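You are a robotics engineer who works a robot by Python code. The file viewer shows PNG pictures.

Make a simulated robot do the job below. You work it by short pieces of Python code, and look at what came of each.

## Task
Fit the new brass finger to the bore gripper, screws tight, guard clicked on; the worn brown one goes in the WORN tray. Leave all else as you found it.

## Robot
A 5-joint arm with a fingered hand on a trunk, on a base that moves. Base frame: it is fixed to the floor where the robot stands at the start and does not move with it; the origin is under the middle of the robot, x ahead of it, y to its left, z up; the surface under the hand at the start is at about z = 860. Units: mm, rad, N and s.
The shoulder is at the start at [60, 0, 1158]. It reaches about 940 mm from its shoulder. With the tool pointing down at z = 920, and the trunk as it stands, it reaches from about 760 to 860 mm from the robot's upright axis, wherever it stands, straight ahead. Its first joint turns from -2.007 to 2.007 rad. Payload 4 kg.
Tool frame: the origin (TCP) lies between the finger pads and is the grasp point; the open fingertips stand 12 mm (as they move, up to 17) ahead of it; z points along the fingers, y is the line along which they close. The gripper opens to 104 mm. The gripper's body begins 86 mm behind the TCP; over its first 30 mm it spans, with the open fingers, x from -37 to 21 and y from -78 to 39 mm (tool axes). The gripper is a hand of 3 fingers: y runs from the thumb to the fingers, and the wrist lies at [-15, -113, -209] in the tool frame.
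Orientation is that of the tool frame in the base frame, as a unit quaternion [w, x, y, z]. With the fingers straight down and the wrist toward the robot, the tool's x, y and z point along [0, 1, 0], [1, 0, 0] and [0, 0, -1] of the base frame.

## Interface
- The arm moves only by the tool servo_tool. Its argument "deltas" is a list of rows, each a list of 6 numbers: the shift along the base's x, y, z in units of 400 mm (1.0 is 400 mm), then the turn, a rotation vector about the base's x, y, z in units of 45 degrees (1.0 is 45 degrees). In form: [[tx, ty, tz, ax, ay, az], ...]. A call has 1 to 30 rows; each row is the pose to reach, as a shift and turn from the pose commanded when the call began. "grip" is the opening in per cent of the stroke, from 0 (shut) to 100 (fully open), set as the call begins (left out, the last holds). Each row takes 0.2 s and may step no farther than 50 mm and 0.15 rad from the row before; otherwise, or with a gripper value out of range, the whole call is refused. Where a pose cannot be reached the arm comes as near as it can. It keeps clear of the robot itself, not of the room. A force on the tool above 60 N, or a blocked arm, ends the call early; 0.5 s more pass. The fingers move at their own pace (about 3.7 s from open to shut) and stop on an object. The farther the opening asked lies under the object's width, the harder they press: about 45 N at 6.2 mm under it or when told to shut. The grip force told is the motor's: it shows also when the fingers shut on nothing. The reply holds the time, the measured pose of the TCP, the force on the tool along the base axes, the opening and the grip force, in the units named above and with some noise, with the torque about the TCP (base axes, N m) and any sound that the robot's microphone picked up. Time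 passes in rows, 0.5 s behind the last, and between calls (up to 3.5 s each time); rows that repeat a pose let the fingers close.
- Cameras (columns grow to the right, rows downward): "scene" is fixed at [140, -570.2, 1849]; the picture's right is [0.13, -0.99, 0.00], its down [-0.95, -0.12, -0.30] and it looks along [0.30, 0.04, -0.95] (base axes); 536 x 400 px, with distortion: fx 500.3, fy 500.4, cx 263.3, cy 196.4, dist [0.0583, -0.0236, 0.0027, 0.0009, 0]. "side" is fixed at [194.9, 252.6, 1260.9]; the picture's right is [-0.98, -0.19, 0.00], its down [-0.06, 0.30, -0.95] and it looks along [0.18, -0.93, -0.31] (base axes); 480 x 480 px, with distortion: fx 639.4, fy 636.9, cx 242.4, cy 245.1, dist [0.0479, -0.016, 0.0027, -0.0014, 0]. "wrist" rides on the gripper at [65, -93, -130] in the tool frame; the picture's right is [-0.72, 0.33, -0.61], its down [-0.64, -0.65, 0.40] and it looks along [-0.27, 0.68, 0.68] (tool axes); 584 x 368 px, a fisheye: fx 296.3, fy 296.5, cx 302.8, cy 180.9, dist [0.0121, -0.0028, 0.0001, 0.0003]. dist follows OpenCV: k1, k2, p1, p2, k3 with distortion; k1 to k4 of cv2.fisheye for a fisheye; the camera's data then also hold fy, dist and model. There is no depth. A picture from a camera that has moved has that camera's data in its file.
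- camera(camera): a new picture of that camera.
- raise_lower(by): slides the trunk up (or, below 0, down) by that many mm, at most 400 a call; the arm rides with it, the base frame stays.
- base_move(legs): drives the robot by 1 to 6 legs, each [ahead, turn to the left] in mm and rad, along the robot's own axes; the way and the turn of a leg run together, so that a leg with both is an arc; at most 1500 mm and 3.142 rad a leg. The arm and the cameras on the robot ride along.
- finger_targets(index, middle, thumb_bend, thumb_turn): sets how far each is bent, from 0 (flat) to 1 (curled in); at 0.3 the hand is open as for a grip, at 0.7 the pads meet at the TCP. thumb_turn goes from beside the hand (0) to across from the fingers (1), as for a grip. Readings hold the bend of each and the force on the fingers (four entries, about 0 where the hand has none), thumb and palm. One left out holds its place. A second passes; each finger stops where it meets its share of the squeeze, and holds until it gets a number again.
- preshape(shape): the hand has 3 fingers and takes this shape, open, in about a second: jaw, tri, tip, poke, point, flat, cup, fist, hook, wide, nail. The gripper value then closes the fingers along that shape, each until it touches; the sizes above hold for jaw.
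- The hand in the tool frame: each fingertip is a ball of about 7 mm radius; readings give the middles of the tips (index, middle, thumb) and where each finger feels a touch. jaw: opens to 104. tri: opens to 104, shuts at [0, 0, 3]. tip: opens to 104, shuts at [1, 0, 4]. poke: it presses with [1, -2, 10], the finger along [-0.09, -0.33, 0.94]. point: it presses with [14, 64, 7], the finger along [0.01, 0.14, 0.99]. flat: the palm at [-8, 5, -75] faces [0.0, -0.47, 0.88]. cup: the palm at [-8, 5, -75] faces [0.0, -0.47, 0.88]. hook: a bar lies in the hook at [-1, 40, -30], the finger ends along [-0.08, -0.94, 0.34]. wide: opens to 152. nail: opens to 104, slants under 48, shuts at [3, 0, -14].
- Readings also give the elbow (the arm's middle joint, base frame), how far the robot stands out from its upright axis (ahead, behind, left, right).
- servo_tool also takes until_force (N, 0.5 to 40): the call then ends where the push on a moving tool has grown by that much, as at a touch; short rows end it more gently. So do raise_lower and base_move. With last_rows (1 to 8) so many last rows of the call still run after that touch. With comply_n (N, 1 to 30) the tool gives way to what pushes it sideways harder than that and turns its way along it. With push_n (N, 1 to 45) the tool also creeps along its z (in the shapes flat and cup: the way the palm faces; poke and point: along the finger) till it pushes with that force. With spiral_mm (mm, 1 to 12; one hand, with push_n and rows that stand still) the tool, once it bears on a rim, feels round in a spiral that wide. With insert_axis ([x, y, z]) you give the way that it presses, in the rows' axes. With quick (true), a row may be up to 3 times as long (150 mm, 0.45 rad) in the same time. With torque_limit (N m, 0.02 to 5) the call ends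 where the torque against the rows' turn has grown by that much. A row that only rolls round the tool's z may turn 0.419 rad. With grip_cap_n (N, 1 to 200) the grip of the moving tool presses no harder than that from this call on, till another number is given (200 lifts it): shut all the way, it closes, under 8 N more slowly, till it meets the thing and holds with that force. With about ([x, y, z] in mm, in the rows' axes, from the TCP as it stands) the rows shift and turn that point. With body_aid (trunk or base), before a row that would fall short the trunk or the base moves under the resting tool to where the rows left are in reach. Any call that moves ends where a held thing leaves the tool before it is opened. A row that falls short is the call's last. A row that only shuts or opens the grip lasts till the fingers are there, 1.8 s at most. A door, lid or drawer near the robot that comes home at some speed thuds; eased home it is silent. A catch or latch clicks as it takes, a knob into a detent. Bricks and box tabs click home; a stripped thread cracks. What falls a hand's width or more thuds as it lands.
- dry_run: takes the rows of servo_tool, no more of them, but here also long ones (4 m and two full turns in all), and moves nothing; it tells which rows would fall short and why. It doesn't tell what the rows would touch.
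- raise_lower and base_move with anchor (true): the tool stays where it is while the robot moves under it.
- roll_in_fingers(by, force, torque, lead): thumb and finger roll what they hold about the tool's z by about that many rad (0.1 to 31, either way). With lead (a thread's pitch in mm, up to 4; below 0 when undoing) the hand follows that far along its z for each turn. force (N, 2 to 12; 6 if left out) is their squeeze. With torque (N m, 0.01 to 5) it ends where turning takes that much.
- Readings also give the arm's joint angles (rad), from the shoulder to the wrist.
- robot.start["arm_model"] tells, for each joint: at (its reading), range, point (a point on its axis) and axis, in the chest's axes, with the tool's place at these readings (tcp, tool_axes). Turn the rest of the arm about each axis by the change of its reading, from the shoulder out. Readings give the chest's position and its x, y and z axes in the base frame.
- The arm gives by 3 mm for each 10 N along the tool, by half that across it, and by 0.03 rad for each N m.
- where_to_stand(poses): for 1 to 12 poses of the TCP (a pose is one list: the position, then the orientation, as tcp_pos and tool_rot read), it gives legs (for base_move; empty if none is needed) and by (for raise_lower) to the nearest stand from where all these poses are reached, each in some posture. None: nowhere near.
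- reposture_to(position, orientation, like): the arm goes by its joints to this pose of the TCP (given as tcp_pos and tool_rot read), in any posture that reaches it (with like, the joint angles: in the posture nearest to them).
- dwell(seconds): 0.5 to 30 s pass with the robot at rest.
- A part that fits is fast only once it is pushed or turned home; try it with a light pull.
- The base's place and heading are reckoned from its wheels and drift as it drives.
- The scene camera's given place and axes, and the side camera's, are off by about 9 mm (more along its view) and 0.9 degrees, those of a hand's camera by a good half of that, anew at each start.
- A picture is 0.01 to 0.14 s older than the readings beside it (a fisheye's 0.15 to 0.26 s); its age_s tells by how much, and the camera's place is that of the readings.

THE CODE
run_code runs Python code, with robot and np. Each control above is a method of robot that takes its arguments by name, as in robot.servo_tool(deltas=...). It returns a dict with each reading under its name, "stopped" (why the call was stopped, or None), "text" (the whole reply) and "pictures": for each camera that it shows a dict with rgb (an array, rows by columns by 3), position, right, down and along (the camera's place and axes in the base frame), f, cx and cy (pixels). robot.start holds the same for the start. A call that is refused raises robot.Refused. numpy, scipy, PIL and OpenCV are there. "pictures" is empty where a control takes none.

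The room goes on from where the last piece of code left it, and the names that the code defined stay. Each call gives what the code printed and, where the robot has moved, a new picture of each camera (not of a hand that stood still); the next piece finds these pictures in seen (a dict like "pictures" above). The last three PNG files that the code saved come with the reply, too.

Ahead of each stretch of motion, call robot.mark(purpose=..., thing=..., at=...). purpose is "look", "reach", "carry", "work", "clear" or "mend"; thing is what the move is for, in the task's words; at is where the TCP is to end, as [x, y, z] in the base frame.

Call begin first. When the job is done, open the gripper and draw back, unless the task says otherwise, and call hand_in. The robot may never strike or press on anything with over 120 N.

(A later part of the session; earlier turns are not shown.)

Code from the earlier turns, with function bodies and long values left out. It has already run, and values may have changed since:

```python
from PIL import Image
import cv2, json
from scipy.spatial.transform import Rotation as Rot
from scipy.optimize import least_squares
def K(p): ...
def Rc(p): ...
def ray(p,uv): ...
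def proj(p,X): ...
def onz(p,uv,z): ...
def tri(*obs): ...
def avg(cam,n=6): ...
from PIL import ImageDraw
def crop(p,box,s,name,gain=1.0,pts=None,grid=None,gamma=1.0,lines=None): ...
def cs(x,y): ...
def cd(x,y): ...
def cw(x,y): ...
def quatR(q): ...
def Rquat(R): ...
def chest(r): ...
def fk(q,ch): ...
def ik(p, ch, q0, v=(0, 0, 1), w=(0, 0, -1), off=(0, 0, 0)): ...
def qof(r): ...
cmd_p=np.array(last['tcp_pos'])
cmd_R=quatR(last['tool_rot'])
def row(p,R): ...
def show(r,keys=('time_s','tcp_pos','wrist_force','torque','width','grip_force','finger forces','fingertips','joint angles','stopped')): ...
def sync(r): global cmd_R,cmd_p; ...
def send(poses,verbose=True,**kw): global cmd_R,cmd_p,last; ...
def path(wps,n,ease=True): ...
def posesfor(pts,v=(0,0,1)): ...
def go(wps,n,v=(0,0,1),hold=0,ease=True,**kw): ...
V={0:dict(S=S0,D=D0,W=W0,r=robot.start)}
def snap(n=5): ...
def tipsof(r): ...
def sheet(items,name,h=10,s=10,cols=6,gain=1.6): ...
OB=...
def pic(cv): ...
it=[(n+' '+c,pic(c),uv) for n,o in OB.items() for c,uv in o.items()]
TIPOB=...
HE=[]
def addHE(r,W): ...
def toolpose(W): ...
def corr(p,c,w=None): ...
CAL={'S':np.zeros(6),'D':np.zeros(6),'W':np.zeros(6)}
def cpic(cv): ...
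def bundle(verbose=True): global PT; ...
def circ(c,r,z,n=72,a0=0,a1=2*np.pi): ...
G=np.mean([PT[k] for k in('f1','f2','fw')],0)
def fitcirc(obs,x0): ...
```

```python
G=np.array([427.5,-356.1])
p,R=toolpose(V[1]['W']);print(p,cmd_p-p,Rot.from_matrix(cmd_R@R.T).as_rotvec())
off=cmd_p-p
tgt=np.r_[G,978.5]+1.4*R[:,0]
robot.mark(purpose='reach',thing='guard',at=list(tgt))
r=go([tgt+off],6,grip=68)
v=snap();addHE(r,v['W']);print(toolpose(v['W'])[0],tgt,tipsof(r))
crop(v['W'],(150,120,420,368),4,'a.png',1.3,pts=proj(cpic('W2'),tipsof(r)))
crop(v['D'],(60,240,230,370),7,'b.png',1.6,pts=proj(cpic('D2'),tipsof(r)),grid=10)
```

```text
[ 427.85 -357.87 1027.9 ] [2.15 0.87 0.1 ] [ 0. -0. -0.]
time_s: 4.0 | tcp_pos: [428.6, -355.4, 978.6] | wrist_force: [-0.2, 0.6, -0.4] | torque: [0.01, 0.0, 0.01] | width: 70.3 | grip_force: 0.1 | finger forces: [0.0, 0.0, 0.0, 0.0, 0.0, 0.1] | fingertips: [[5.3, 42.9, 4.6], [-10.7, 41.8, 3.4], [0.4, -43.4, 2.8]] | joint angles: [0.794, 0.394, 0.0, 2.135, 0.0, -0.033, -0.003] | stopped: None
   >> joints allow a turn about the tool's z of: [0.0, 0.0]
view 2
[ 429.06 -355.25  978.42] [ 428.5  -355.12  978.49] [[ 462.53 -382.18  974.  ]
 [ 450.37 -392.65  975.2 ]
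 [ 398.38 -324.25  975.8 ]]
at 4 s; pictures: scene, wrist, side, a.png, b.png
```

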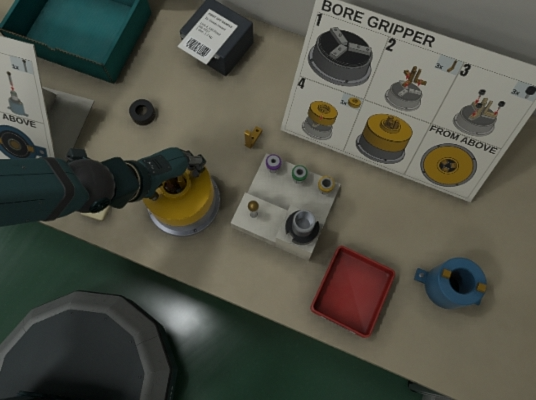

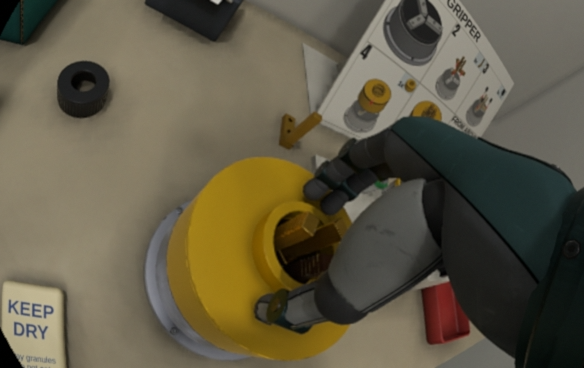

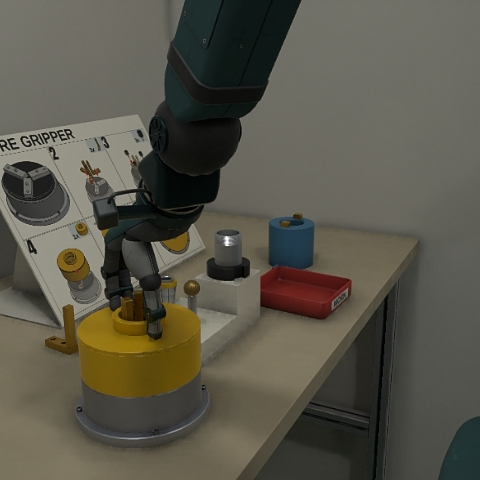

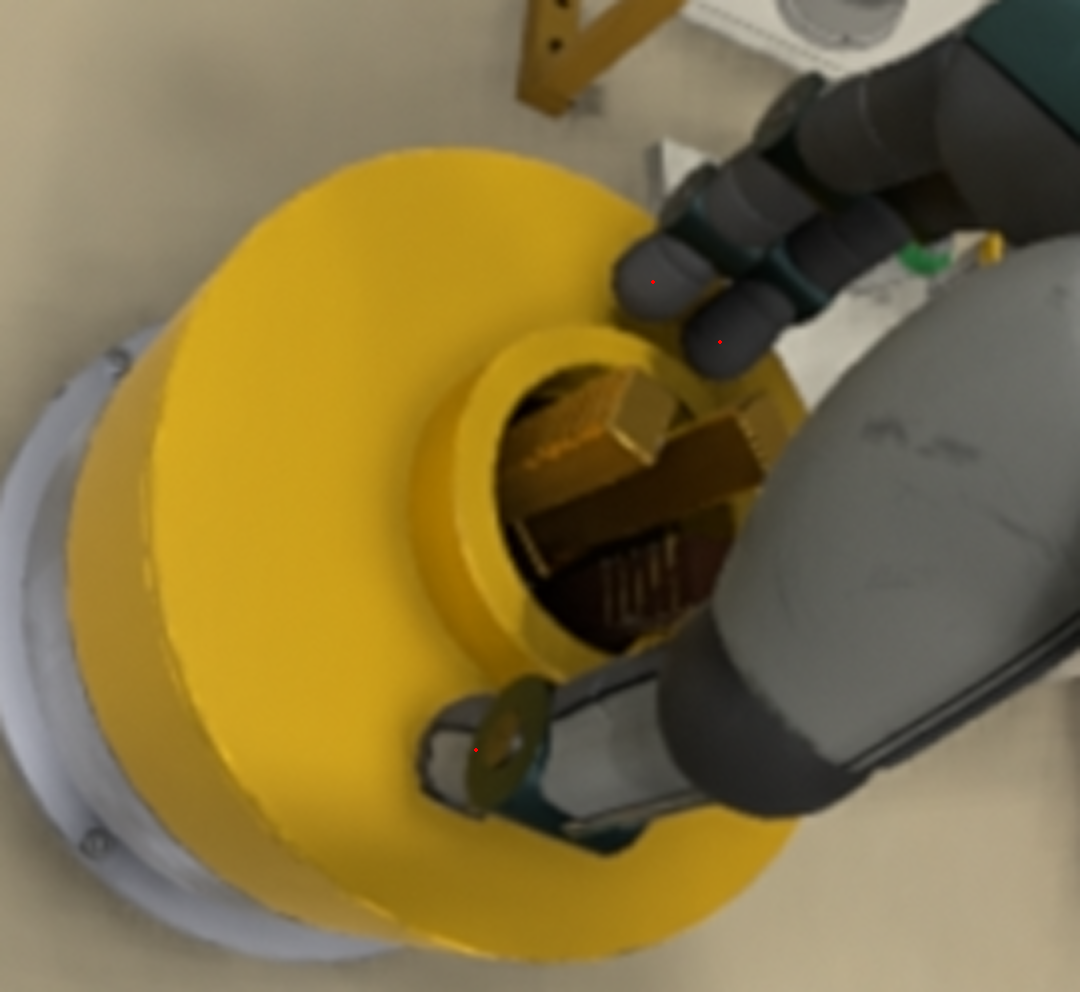

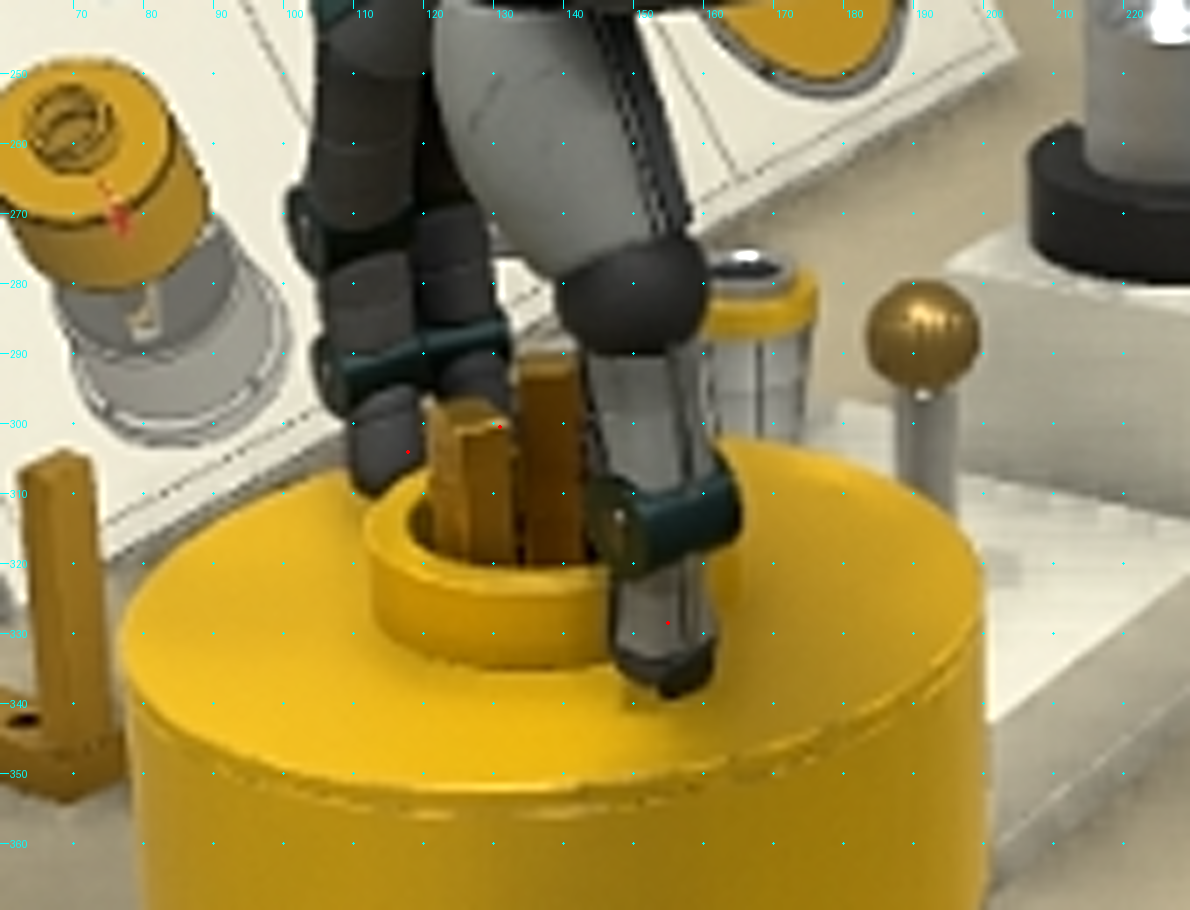

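```python
robot.mark(purpose='reach',thing='guard',at=[428.5,-355.1,976])
r=go([cmd_p+[-0.4,0,-2.5]],1,hold=4,grip=0)
v=snap(3);addHE(r,v['W']);print(toolpose(v['W'])[0],tipsof(r))
```

```text
time_s: 5.5 | tcp_pos: [431.3, -355.8, 977.4] | wrist_force: [1.3, 0.9, 2.3] | torque: [-0.01, -0.01, 0.0] | width: 45.8 | grip_force: 44.7 | finger forces: [24.8, 12.5, 0.1, 0.0, 37.5, 0.0] | fingertips: [[5.9, 31.3, 3.9], [-12.4, 32.3, 4.2], [1.0, -32.1, 3.2]] | joint angles: [0.794, 0.4, 0.0, 2.136, 0.0, -0.04, -0.003] | stopped: None
   >> mean force: [1.31, -0.39, 2.4]
   >> touch: [[5.0, 27.6, 3.8], [-10.7, 28.3, 3.9], [0.3, -28.0, 3.2]]
   >> joints allow a turn about the tool's z of: [0.0, 0.0]
view 3
[ 429.08 -354.73  976.88] [[ 457.5  -373.92  973.55]
 [ 445.19 -387.5   973.27]
 [ 409.45 -332.27  974.14]]
at 6 s; pictures: scene, wrist, side
```

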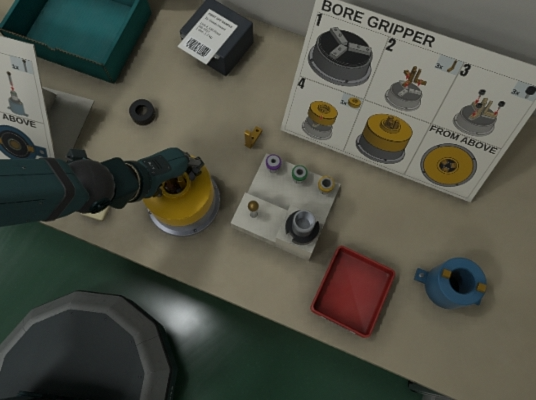

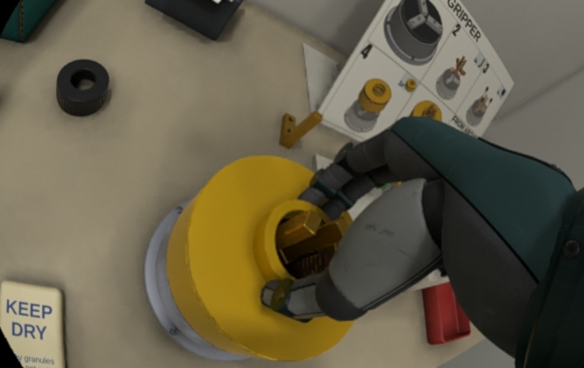

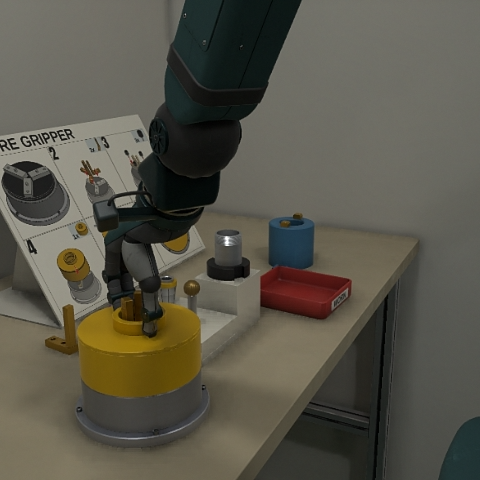

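```python
GUARD_ON=dict(cmd_p=cmd_p.copy(),cmd_R=cmd_R.copy(),view=3)
robot.mark(purpose='work',thing='guard',at=[428.5,-355.1,1000])
r=go([cmd_p+[0,0,24]],8)
v=snap(3);addHE(r,v['W']);print(toolpose(v['W'])[0],cmd_p)
crop(v['D'],(60,240,230,450),5,'b.png',1.6)
```

```text
time_s: 7.4 | tcp_pos: [430.5, -354.3, 999.6] | wrist_force: [-0.4, -0.3, -1.4] | torque: [0.01, -0.02, -0.03] | width: 38.4 | grip_force: 45.4 | finger forces: [27.6, 15.7, 0.1, 0.0, 42.5, 0.0] | fingertips: [[6.9, 30.4, 3.8], [-10.4, 31.2, 3.8], [1.0, -32.1, 3.2]] | joint angles: [0.792, 0.346, 0.0, 2.129, 0.0, 0.023, -0.003] | stopped: None
   >> touch: [[6.4, 26.6, 4.4], [-9.7, 27.9, 4.2], [-0.4, -28.0, 2.6]]
   >> joints allow a turn about the tool's z of: [0.0, 0.0]
   >> heard: pop
view 4
[ 430.29 -353.53 1001.07] [ 430.25 -354.25 1000.09]
at 7 s; pictures: scene, wrist, side, b.png
```

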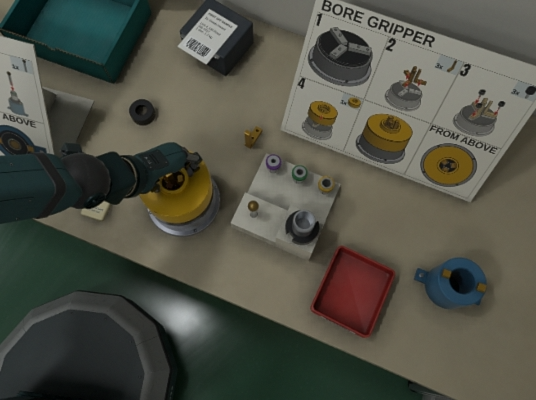

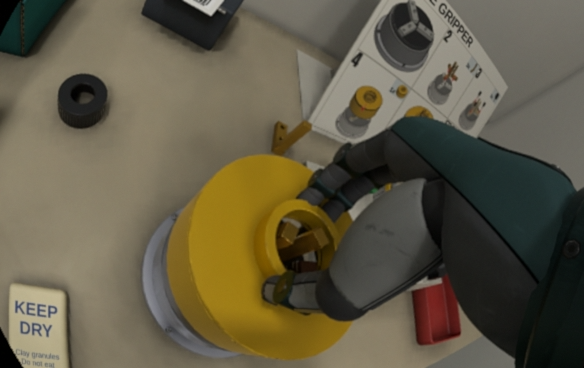

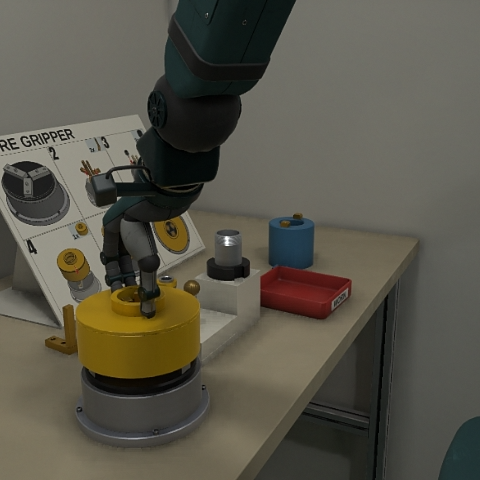

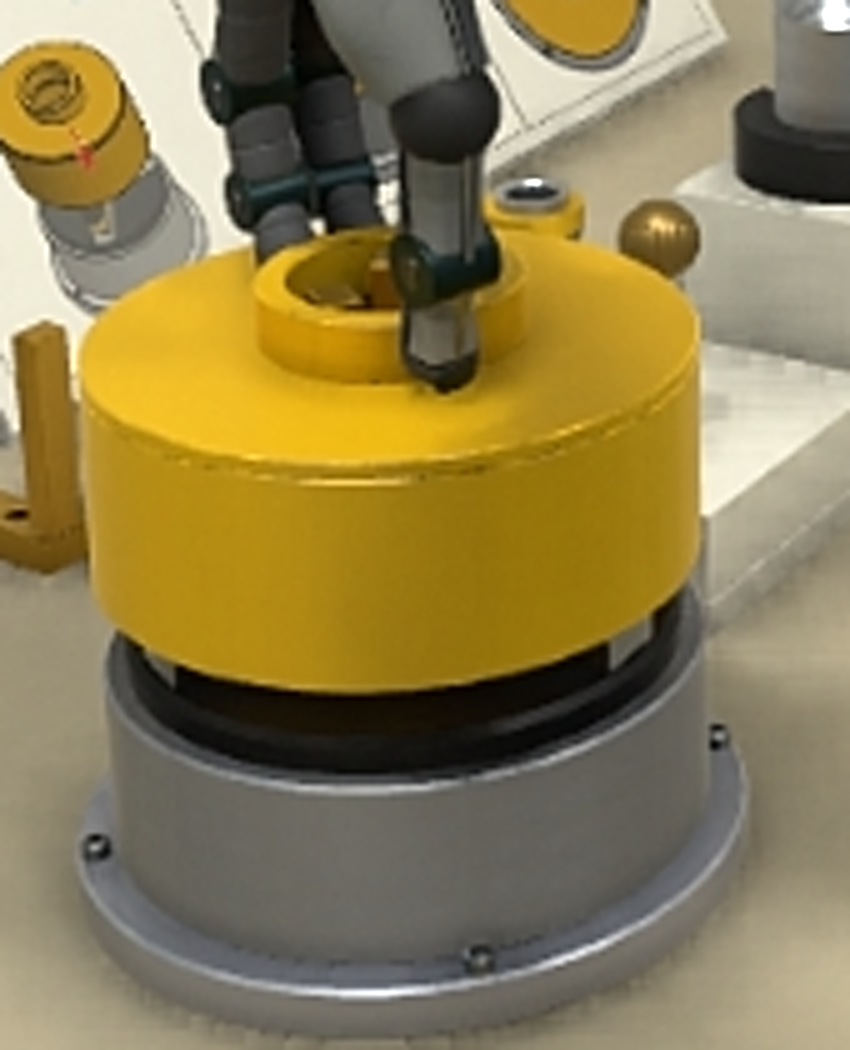

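```python
GS=np.array([601.,-351.])
robot.mark(purpose='carry',thing='guard',at=[601,-351,925])
x0,y0=cmd_p[:2]
r=go([(x0,y0,1060),(x0+22,y0,1083),(520,-352,1086),(578,-351,1078),(601,-351,1040),(601,-351,934)],20)
v=snap();addHE(r,v['W']);print(toolpose(v['W'])[0],cmd_p)
crop(v['D'],(0,260,230,460),5,'b.png',1.6,grid=10)
crop(v['S'],(120,80,280,250),7,'a.png',1.6,grid=10)
```

```text
time_s: 10.8 | tcp_pos: [600.8, -351.2, 1001.8] | wrist_force: [0.4, 0.0, -0.2] | torque: [-0.02, -0.02, 0.03] | width: 10.0 | grip_force: 0.0 | finger forces: [0.0, 0.1, 0.0, 0.1, 0.0, 0.1] | fingertips: [[5.9, 14.9, 4.6], [-11.6, 11.9, 2.5], [1.3, -9.6, 1.7]] | joint angles: [0.599, 0.646, 0.0, 1.614, 0.0, 0.237, -0.003] | stopped: stopped in row 16: the held thing left the tool; the commanded pose is now the measured one
   >> joints allow a turn about the tool's z of: [0.0, 0.0]
   >> stopped in row 16: the held thing left the tool; the commanded pose is now the measured one
view 5
[ 599.73 -352.38 1001.1 ] [ 600.8 -351.2 1001.8]
at 11 s; pictures: scene, wrist, side, b.png, a.png
```

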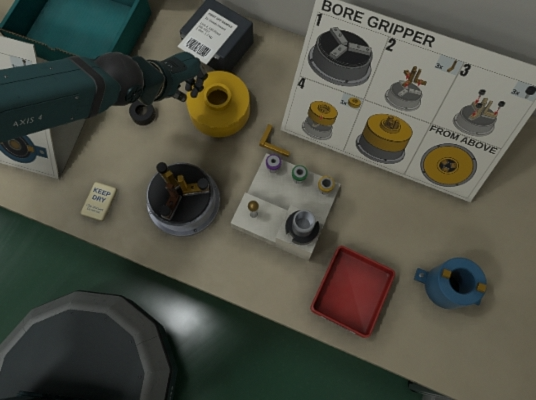

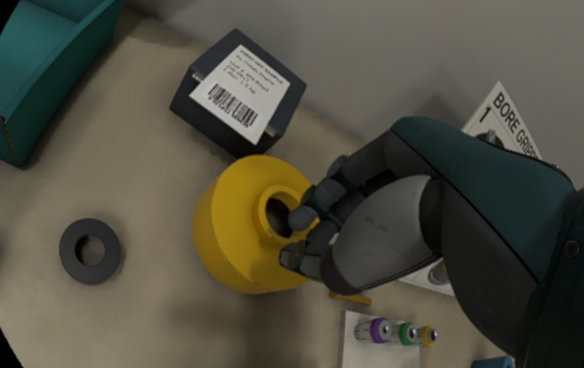

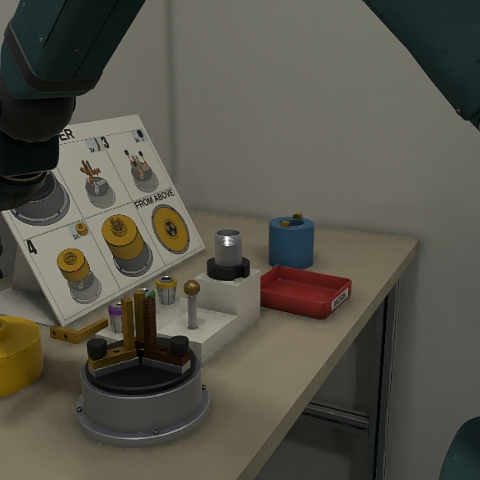

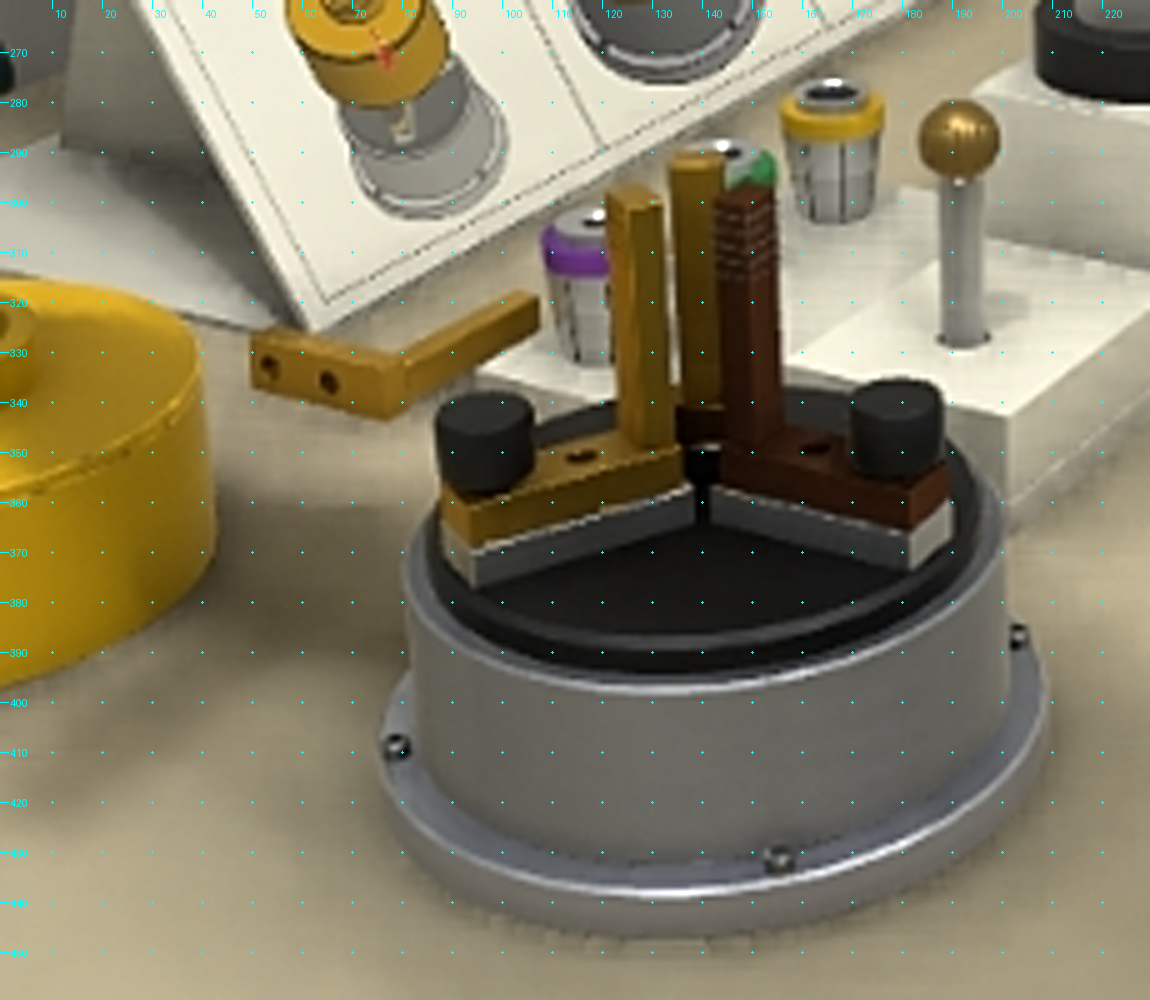

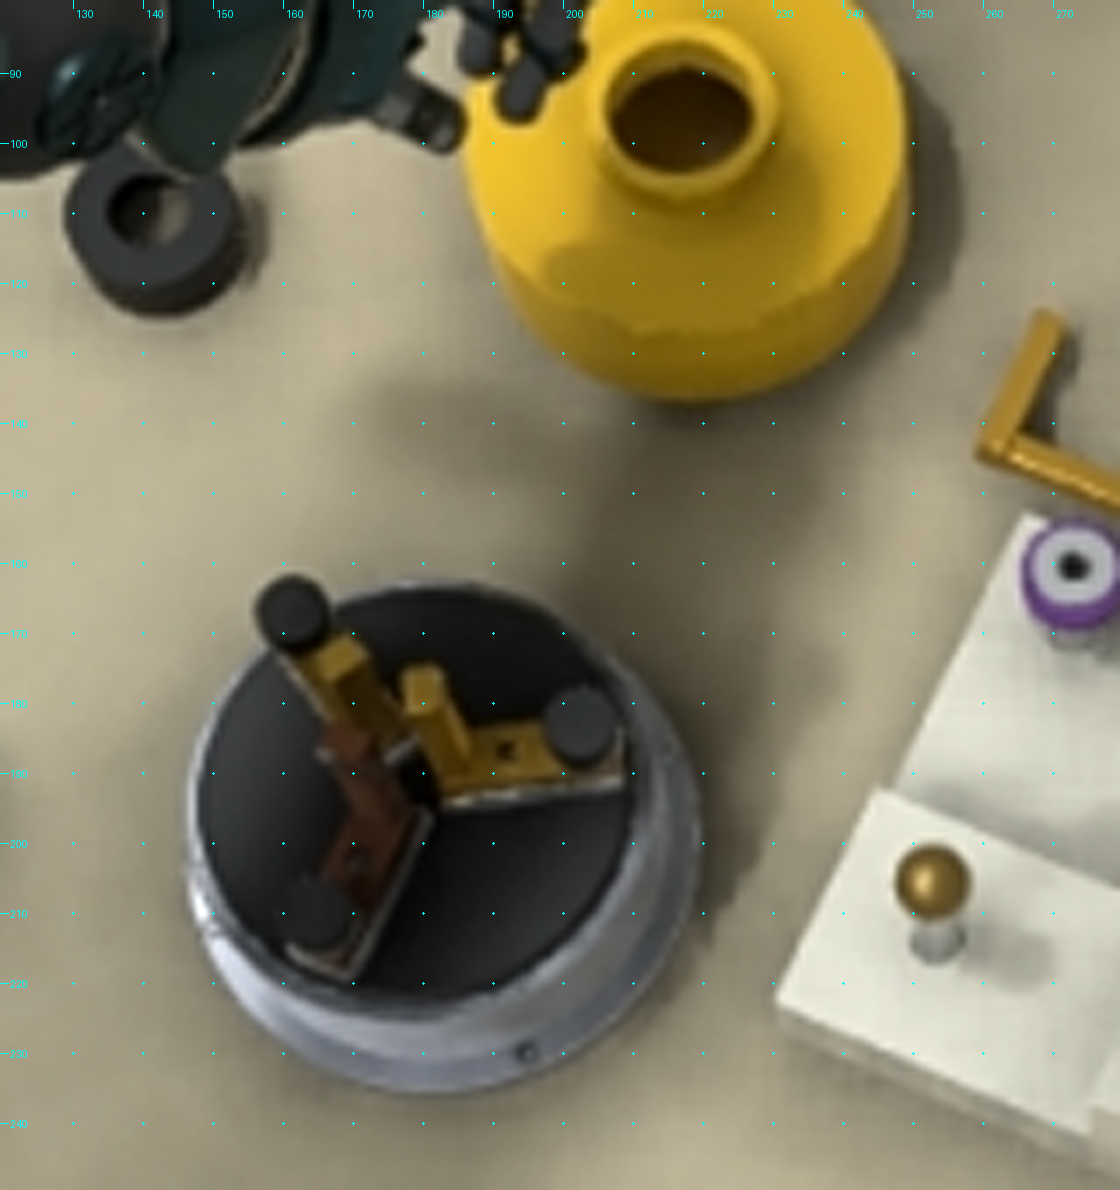

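```python
d=np.abs(V[5]['S']['rgb']-V[0]['S']['rgb']).max(2)
crop(np.dstack([d]*3)*4,(0,0,536,400),2,'a.png')
ims=[crop(pic('S5'),(240,110,310,180),9,'t.png',1.5,grid=10),crop(pic('D5'),(42,292,127,352),7.4,'t.png',1.5,grid=10),crop(pic('W2'),(268,100,338,160),9,'t.png',1.6,grid=10),crop(pic('D0'),(30,295,100,360),9,'t.png',1.6,grid=10)]
def tile(ims,cols,name):
    w=max(i.width for i in ims);h=max(i.height for i in ims)
    T=Image.new('RGB',(w*cols,h*((len(ims)+cols-1)//cols)))
    for k,i in enumerate(ims): T.paste(i,((k%cols)*w,(k//cols)*h))
    T.save(name)
tile(ims,2,'b.png')
crop(pic('D5'),(80,280,200,390),10,'c.png',2.2,grid=10,gamma=.8)
import os; os.remove('t.png')
```

```text
at 11 s; pictures: a.png, b.png, c.png
```

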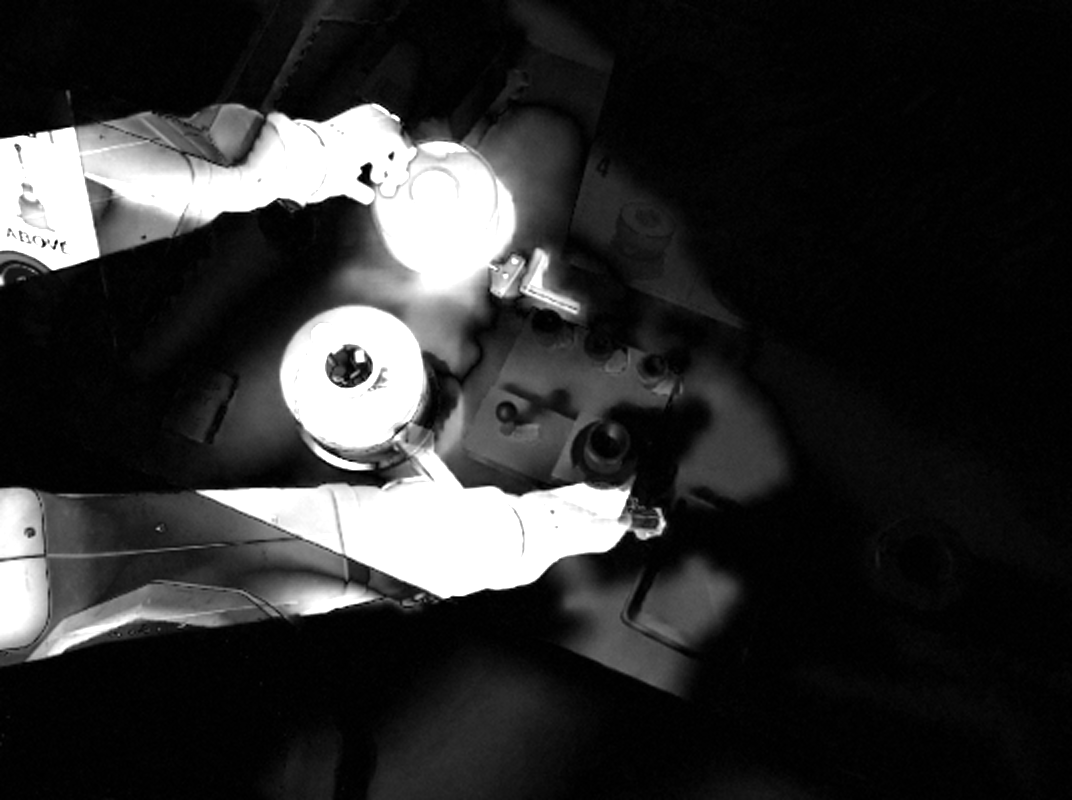

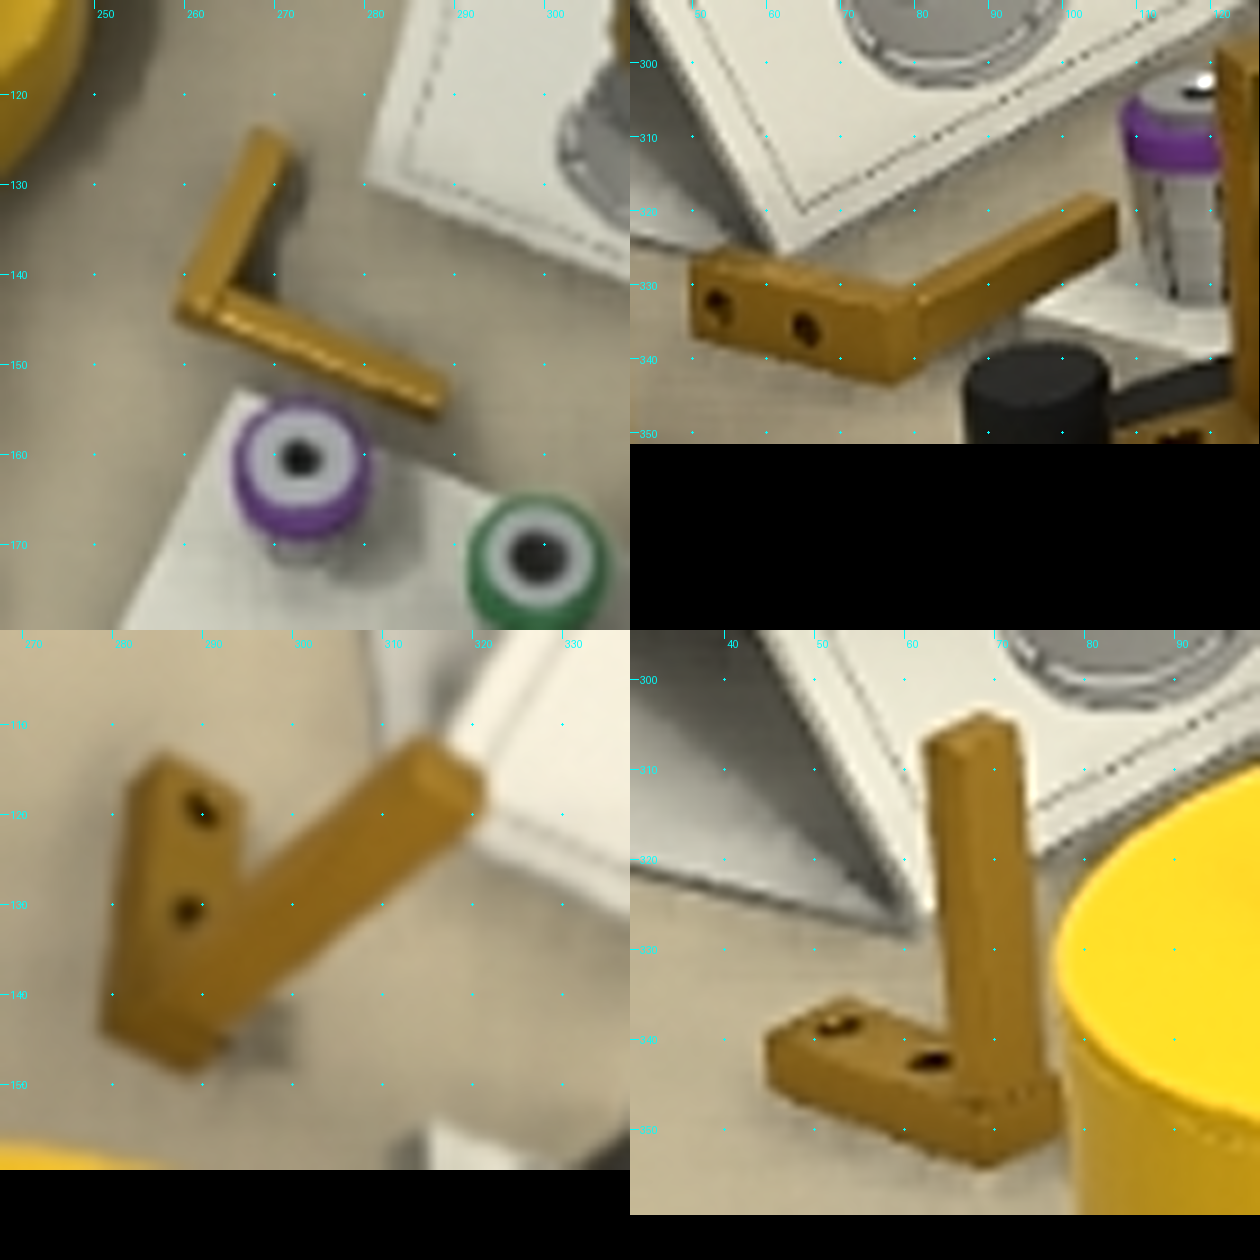

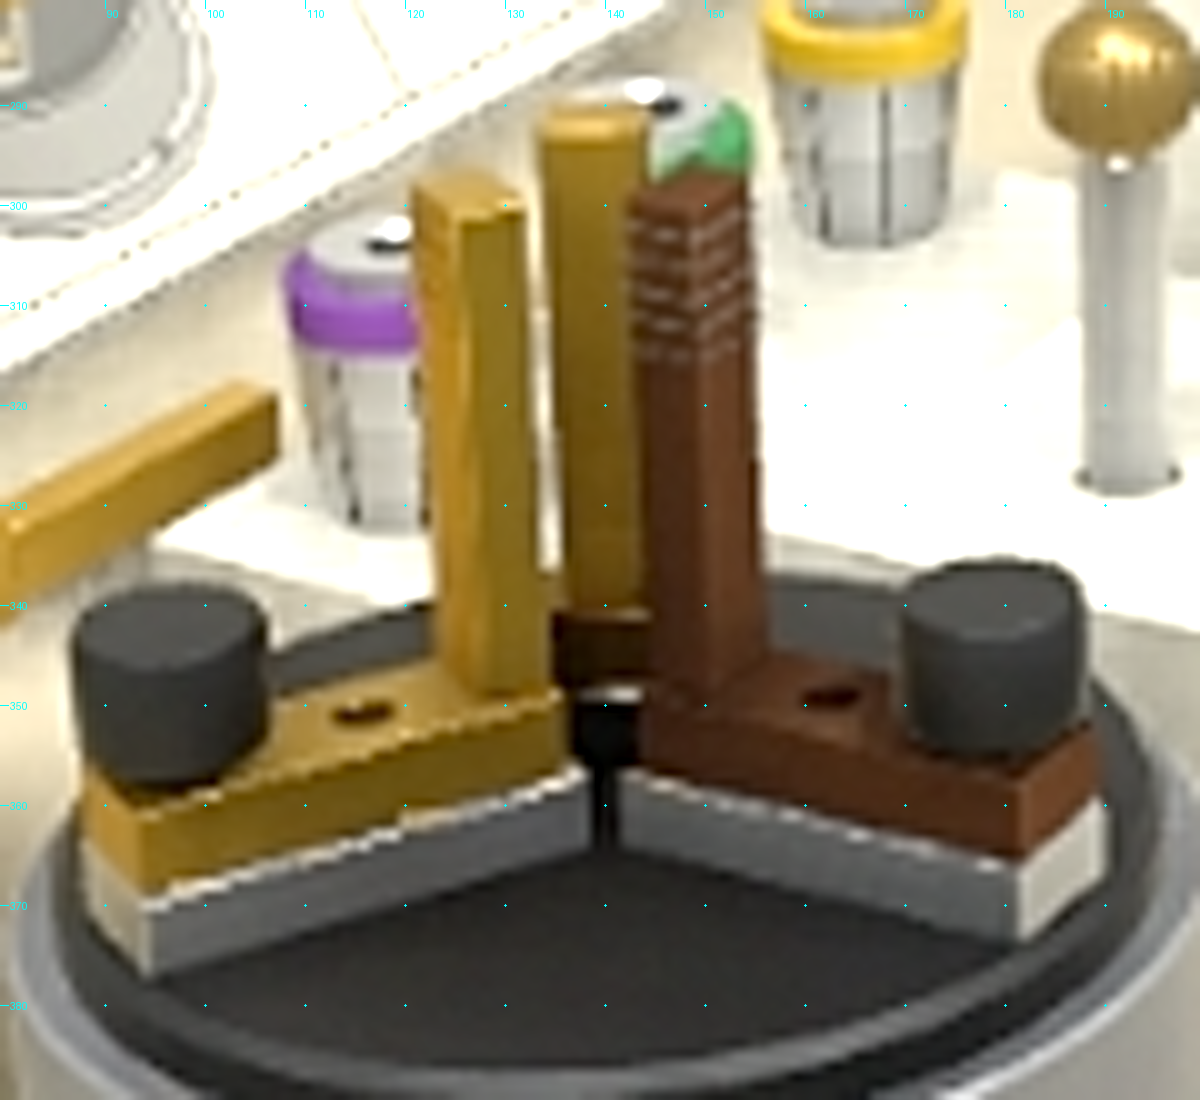

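```python
c5=lambda x,y:(80+x/10-.5,280+y/10-.5)
s5=lambda x,y:(120+x/7-.5,80+y/7-.5)
def Rz(a): return Rot.from_euler('z',a).as_matrix()
obs=[ # finger, cam, uv, (r,t,z)
(0,'D5',c5(1022,780),'r1,-wf,hf'),(0,'D5',c5(1022,862),'r1,-wf,0'),(0,'D5',c5(1098,722),'r1,wf,hf'),(0,'D5',c5(1098,797),'r1,wf,0'),
(0,'D5',c5(642,690),'r0,-wf,hf'),(0,'D5',c5(644,765),'r0,-wf,0'),(0,'D5',c5(692,215),'p1,-wp,H'),(0,'D5',c5(749,180),'p1,wp,H'),(0,'D5',c5(626,200),'p0,-wp,H'),(0,'D5',c5(688,165),'p0,wp,H'),
(0,'D5',c5(706,690),'p1,-wp,hf'),(0,'D5',c5(768,650),'p1,wp,hf'),(0,'D5',c5(831,697),'0,0,hf'),(0,'D5',c5(992,598),'rs,0,hs'),
(2,'D5',c5(143,818),'r1,wf,hf'),(2,'D5',c5(147,900),'r1,wf,0'),(2,'D5',c5(83,762),'r1,-wf,hf'),(2,'D5',c5(86,840),'r1,-wf,0'),(2,'D5',c5(565,690),'r0,wf,hf'),(2,'D5',c5(568,768),'r0,wf,0'),
(2,'D5',c5(462,218),'p1,wp,H'),(2,'D5',c5(528,204),'p0,wp,H'),(2,'D5',c5(411,182),'p1,-wp,H'),(2,'D5',c5(480,168),'p0,-wp,H'),(2,'D5',c5(364,713),'0,0,hf'),(2,'D5',c5(170,625),'rs,0,hs'),
(0,'S5',s5(357,860),'0,0,hf'),(1,'S5',s5(509,750),'0,0,hf'),(0,'S5',s5(312,907),'rs,0,hs'),(1,'S5',s5(580,720),'rs,0,hs'),(2,'S5',s5(291,608),'rs,0,hs')]
for i,n in enumerate(('fw','f1','f2')):
    for c,uv in OB[n].items(): obs.append((i,c,uv,'(p0+p1)/2,0,H'))
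nm='gx gy z0 az rd r0 r1 wf hf p0 p1 wp H rs hs'.split()
CP={c:cpic(c) for c in {o[1] for o in obs}}
def f(x):
    D=dict(zip(nm,x));res=[]
    for i,c,uv,e in obs:
        X=np.array([D['gx'],D['gy'],D['z0']])+Rz(D['az']+i*2*np.pi/3)@(np.array(eval(e,D),float)+[D['rd'],0,0])
        res+=list(proj(CP[c],X)-uv)
    return res
s=least_squares(f,[427.5,-356,929,2.86,30,-22,27,7.5,9,-21,-12,6,68,20,24],loss='soft_l1',f_scale=.5)
DM=dict(zip(nm,s.x));print({k:round(v,2) for k,v in DM.items()},np.degrees(DM['az']),np.std(s.fun))
# lying finger
sl=lambda x,y:(240+x/9-.5,110+y/9-.5); dl=lambda x,y:(42+(x-630)/7.4-.5,292+y/7.4-.5)
def fitpose(obs,t0,R0):
    def f(x):
        R=Rot.from_rotvec(x[3:]).as_matrix()@R0
        return np.concatenate([proj(cpic(c),x[:3]+R@np.array(eval(e,dict(DM)),float))-uv for c,uv,e in obs])
    s=least_squares(f,np.r_[t0,0,0,0],loss='soft_l1',f_scale=.5);return s.x[:3],Rot.from_rotvec(s.x[3:]).as_matrix()@R0,s.fun.round(1)
def lying(a): 
    er=np.array([np.cos(a),np.sin(a),0]);et=np.array([0,0,1.]);return np.c_[er,et,np.cross(er,et)]
tL,RL,e=fitpose([('D5',dl(806,328),'0,0,0'),('D5',dl(720,305),'rs,0,0'),('D5',dl(690,260),'r1,wf,0'),('D5',dl(693,335),'r1,-wf,0'),('D5',dl(893,387),'r0,-wf,0'),('D5',dl(1118,203),'p0,wp,H'),('D5',dl(1119,250),'p0,-wp,H'),('D5',dl(1088,192),'p1,wp,H'),
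 ('S5',sl(257,124),'r1,wf,0'),('S5',sl(294,142),'r1,wf,hf'),('S5',sl(174,318),'r0,-wf,0'),('S5',sl(452,377),'p1,wp,H'),('S5',sl(435,422),'p0,-wp,H')],[585,-505,867],lying(-.3))
print(tL,RL,np.degrees(np.arctan2(RL[1,0],RL[0,0])),e)
X,_=tri((cpic('S5'),sl(238,388)),(cpic('W1'),cw(636,369)),(cpic('W0'),cw(97,196)));print('stand corner',X,_,RL.T@(X-tL),'purple',RL.T@(PT['purple']-tL),'card',RL.T@(PT['cardBL']-tL))
for uv in [(0,207),(222,300),(440,390)]: print('edge',onz(cpic('S5'),uv,860))
print('guard',onz(cpic('S5'),s5(682,108),926))
for uv,z in [((230.5,222),895),((275,241),895),((309,258),925)]: print('stand',onz(cpic('S5'),uv,z))
for uv in [(341.5,246),(395,272),(367,337),(311,308)]: print('tray',onz(cpic('S5'),uv,888))
print('tray corner',tri((cpic('S5'),(311,308)),(cpic('D5'),(325,304))))
```

```text
{'gx': np.float64(427.45), 'gy': np.float64(-355.81), 'z0': np.float64(929.76), 'az': np.float64(2.89), 'rd': np.float64(29.31), 'r0': np.float64(-20.07), 'r1': np.float64(29.02), 'wf': np.float64(7.86), 'hf': np.float64(9.68), 'p0': np.float64(-19.7), 'p1': np.float64(-11.87), 'wp': np.float64(5.95), 'H': np.float64(67.52), 'rs': np.float64(21.11), 'hs': np.float64(26.32)} 165.5687731217017 0.29493061713102936
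[ 592.74 -500.43  865.37] [[ 0.96 -0.01 -0.28]
 [-0.28 -0.03 -0.96]
 [ 0.    1.   -0.03]] -16.099396230458872 [ 0.2 -0.1  0.3  0.1 -0.2 -0.1  0.  -0.1 -0.2  0.  -0.2 -0.6 -0.1  0.5 -0.4 -0.1  0.1  0.1  0.1 -0.2  0.1  0.5 -0.2  0.2 -0.1  0.4]
stand corner [ 554.43 -512.07  867.13] [0.4, 0.2, 0.6] [-33.58   2.61  21.74] purple [-58.95  43.88  47.42] card [29.76 -2.51 28.05]
edge [366.93  15.15 860.  ]
edge [ 237.33 -466.7   860.  ]
edge [ 131.47 -888.74  860.  ]
guard [ 645.94 -397.23  926.  ]
stand [ 386.23 -463.13  895.  ]
stand [ 359.45 -555.51  895.  ]
stand [ 328.72 -623.06  925.  ]
tray [ 368.18 -686.21  888.  ]
tray [ 331.04 -792.    888.  ]
tray [ 203.89 -746.23  888.  ]
tray [ 241.95 -638.63  888.  ]
tray corner (array([ 240.27, -638.77,  886.16]), [1.9, 1.9])
at 11 s; pictures: none, as the robot has not moved
```

```python
robot.mark(purpose='mend',thing='new brass finger',at=[574,-507,870])
r=robot.preshape(shape='tip');last=r;show(r);print(r['bend'],r['robot x, y, heading'],r['stands out'],r['chest position'])
v=snap();addHE(r,v['W'])
crop(v['W'],(200,80,584,368),3,'a.png',1.8,pts=proj(cpic('W6'),tipsof(r)),grid=20)
crop(v['S'],(120,30,250,130),9,'b.png',2,pts=proj(cpic('S6'),tipsof(r)),grid=10)
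print([h[0] for h in HE])
```

```text
time_s: 11.9 | tcp_pos: [600.8, -351.3, 1001.8] | wrist_force: [-0.5, 1.1, -0.4] | torque: [-0.02, -0.04, -0.03] | width: 98.6 | grip_force: 0.0 | finger forces: [0.1, 0.1, 0.0, 0.0, 0.1, 0.1] | fingertips: [[1.5, 56.8, 2.7], [-8.5, -3.7, -46.1], [0.2, -55.9, 3.3]] | joint angles: [0.6, 0.646, 0.0, 1.614, 0.0, 0.236, -0.003] | stopped: None
[0.31, 0.92, 0.32, 0.98] [0.7, -3.4, -0.001] [659.0, 286.0, 326.0, 394.0] [0.7, -1.6, 1157.6]
view 6
[array([  63.93,  -90.97, -128.68]), array([  64.22,  -90.43, -127.95]), array([  65.1 ,  -90.18, -128.  ]), array([  63.64,  -93.26, -127.62]), array([  64.8 ,  -92.02, -129.9 ]), array([  62.38,  -91.77, -127.52]), array([  62.13,  -91.96, -127.52])]
at 12 s; pictures: scene, wrist, side, a.png, b.png
```

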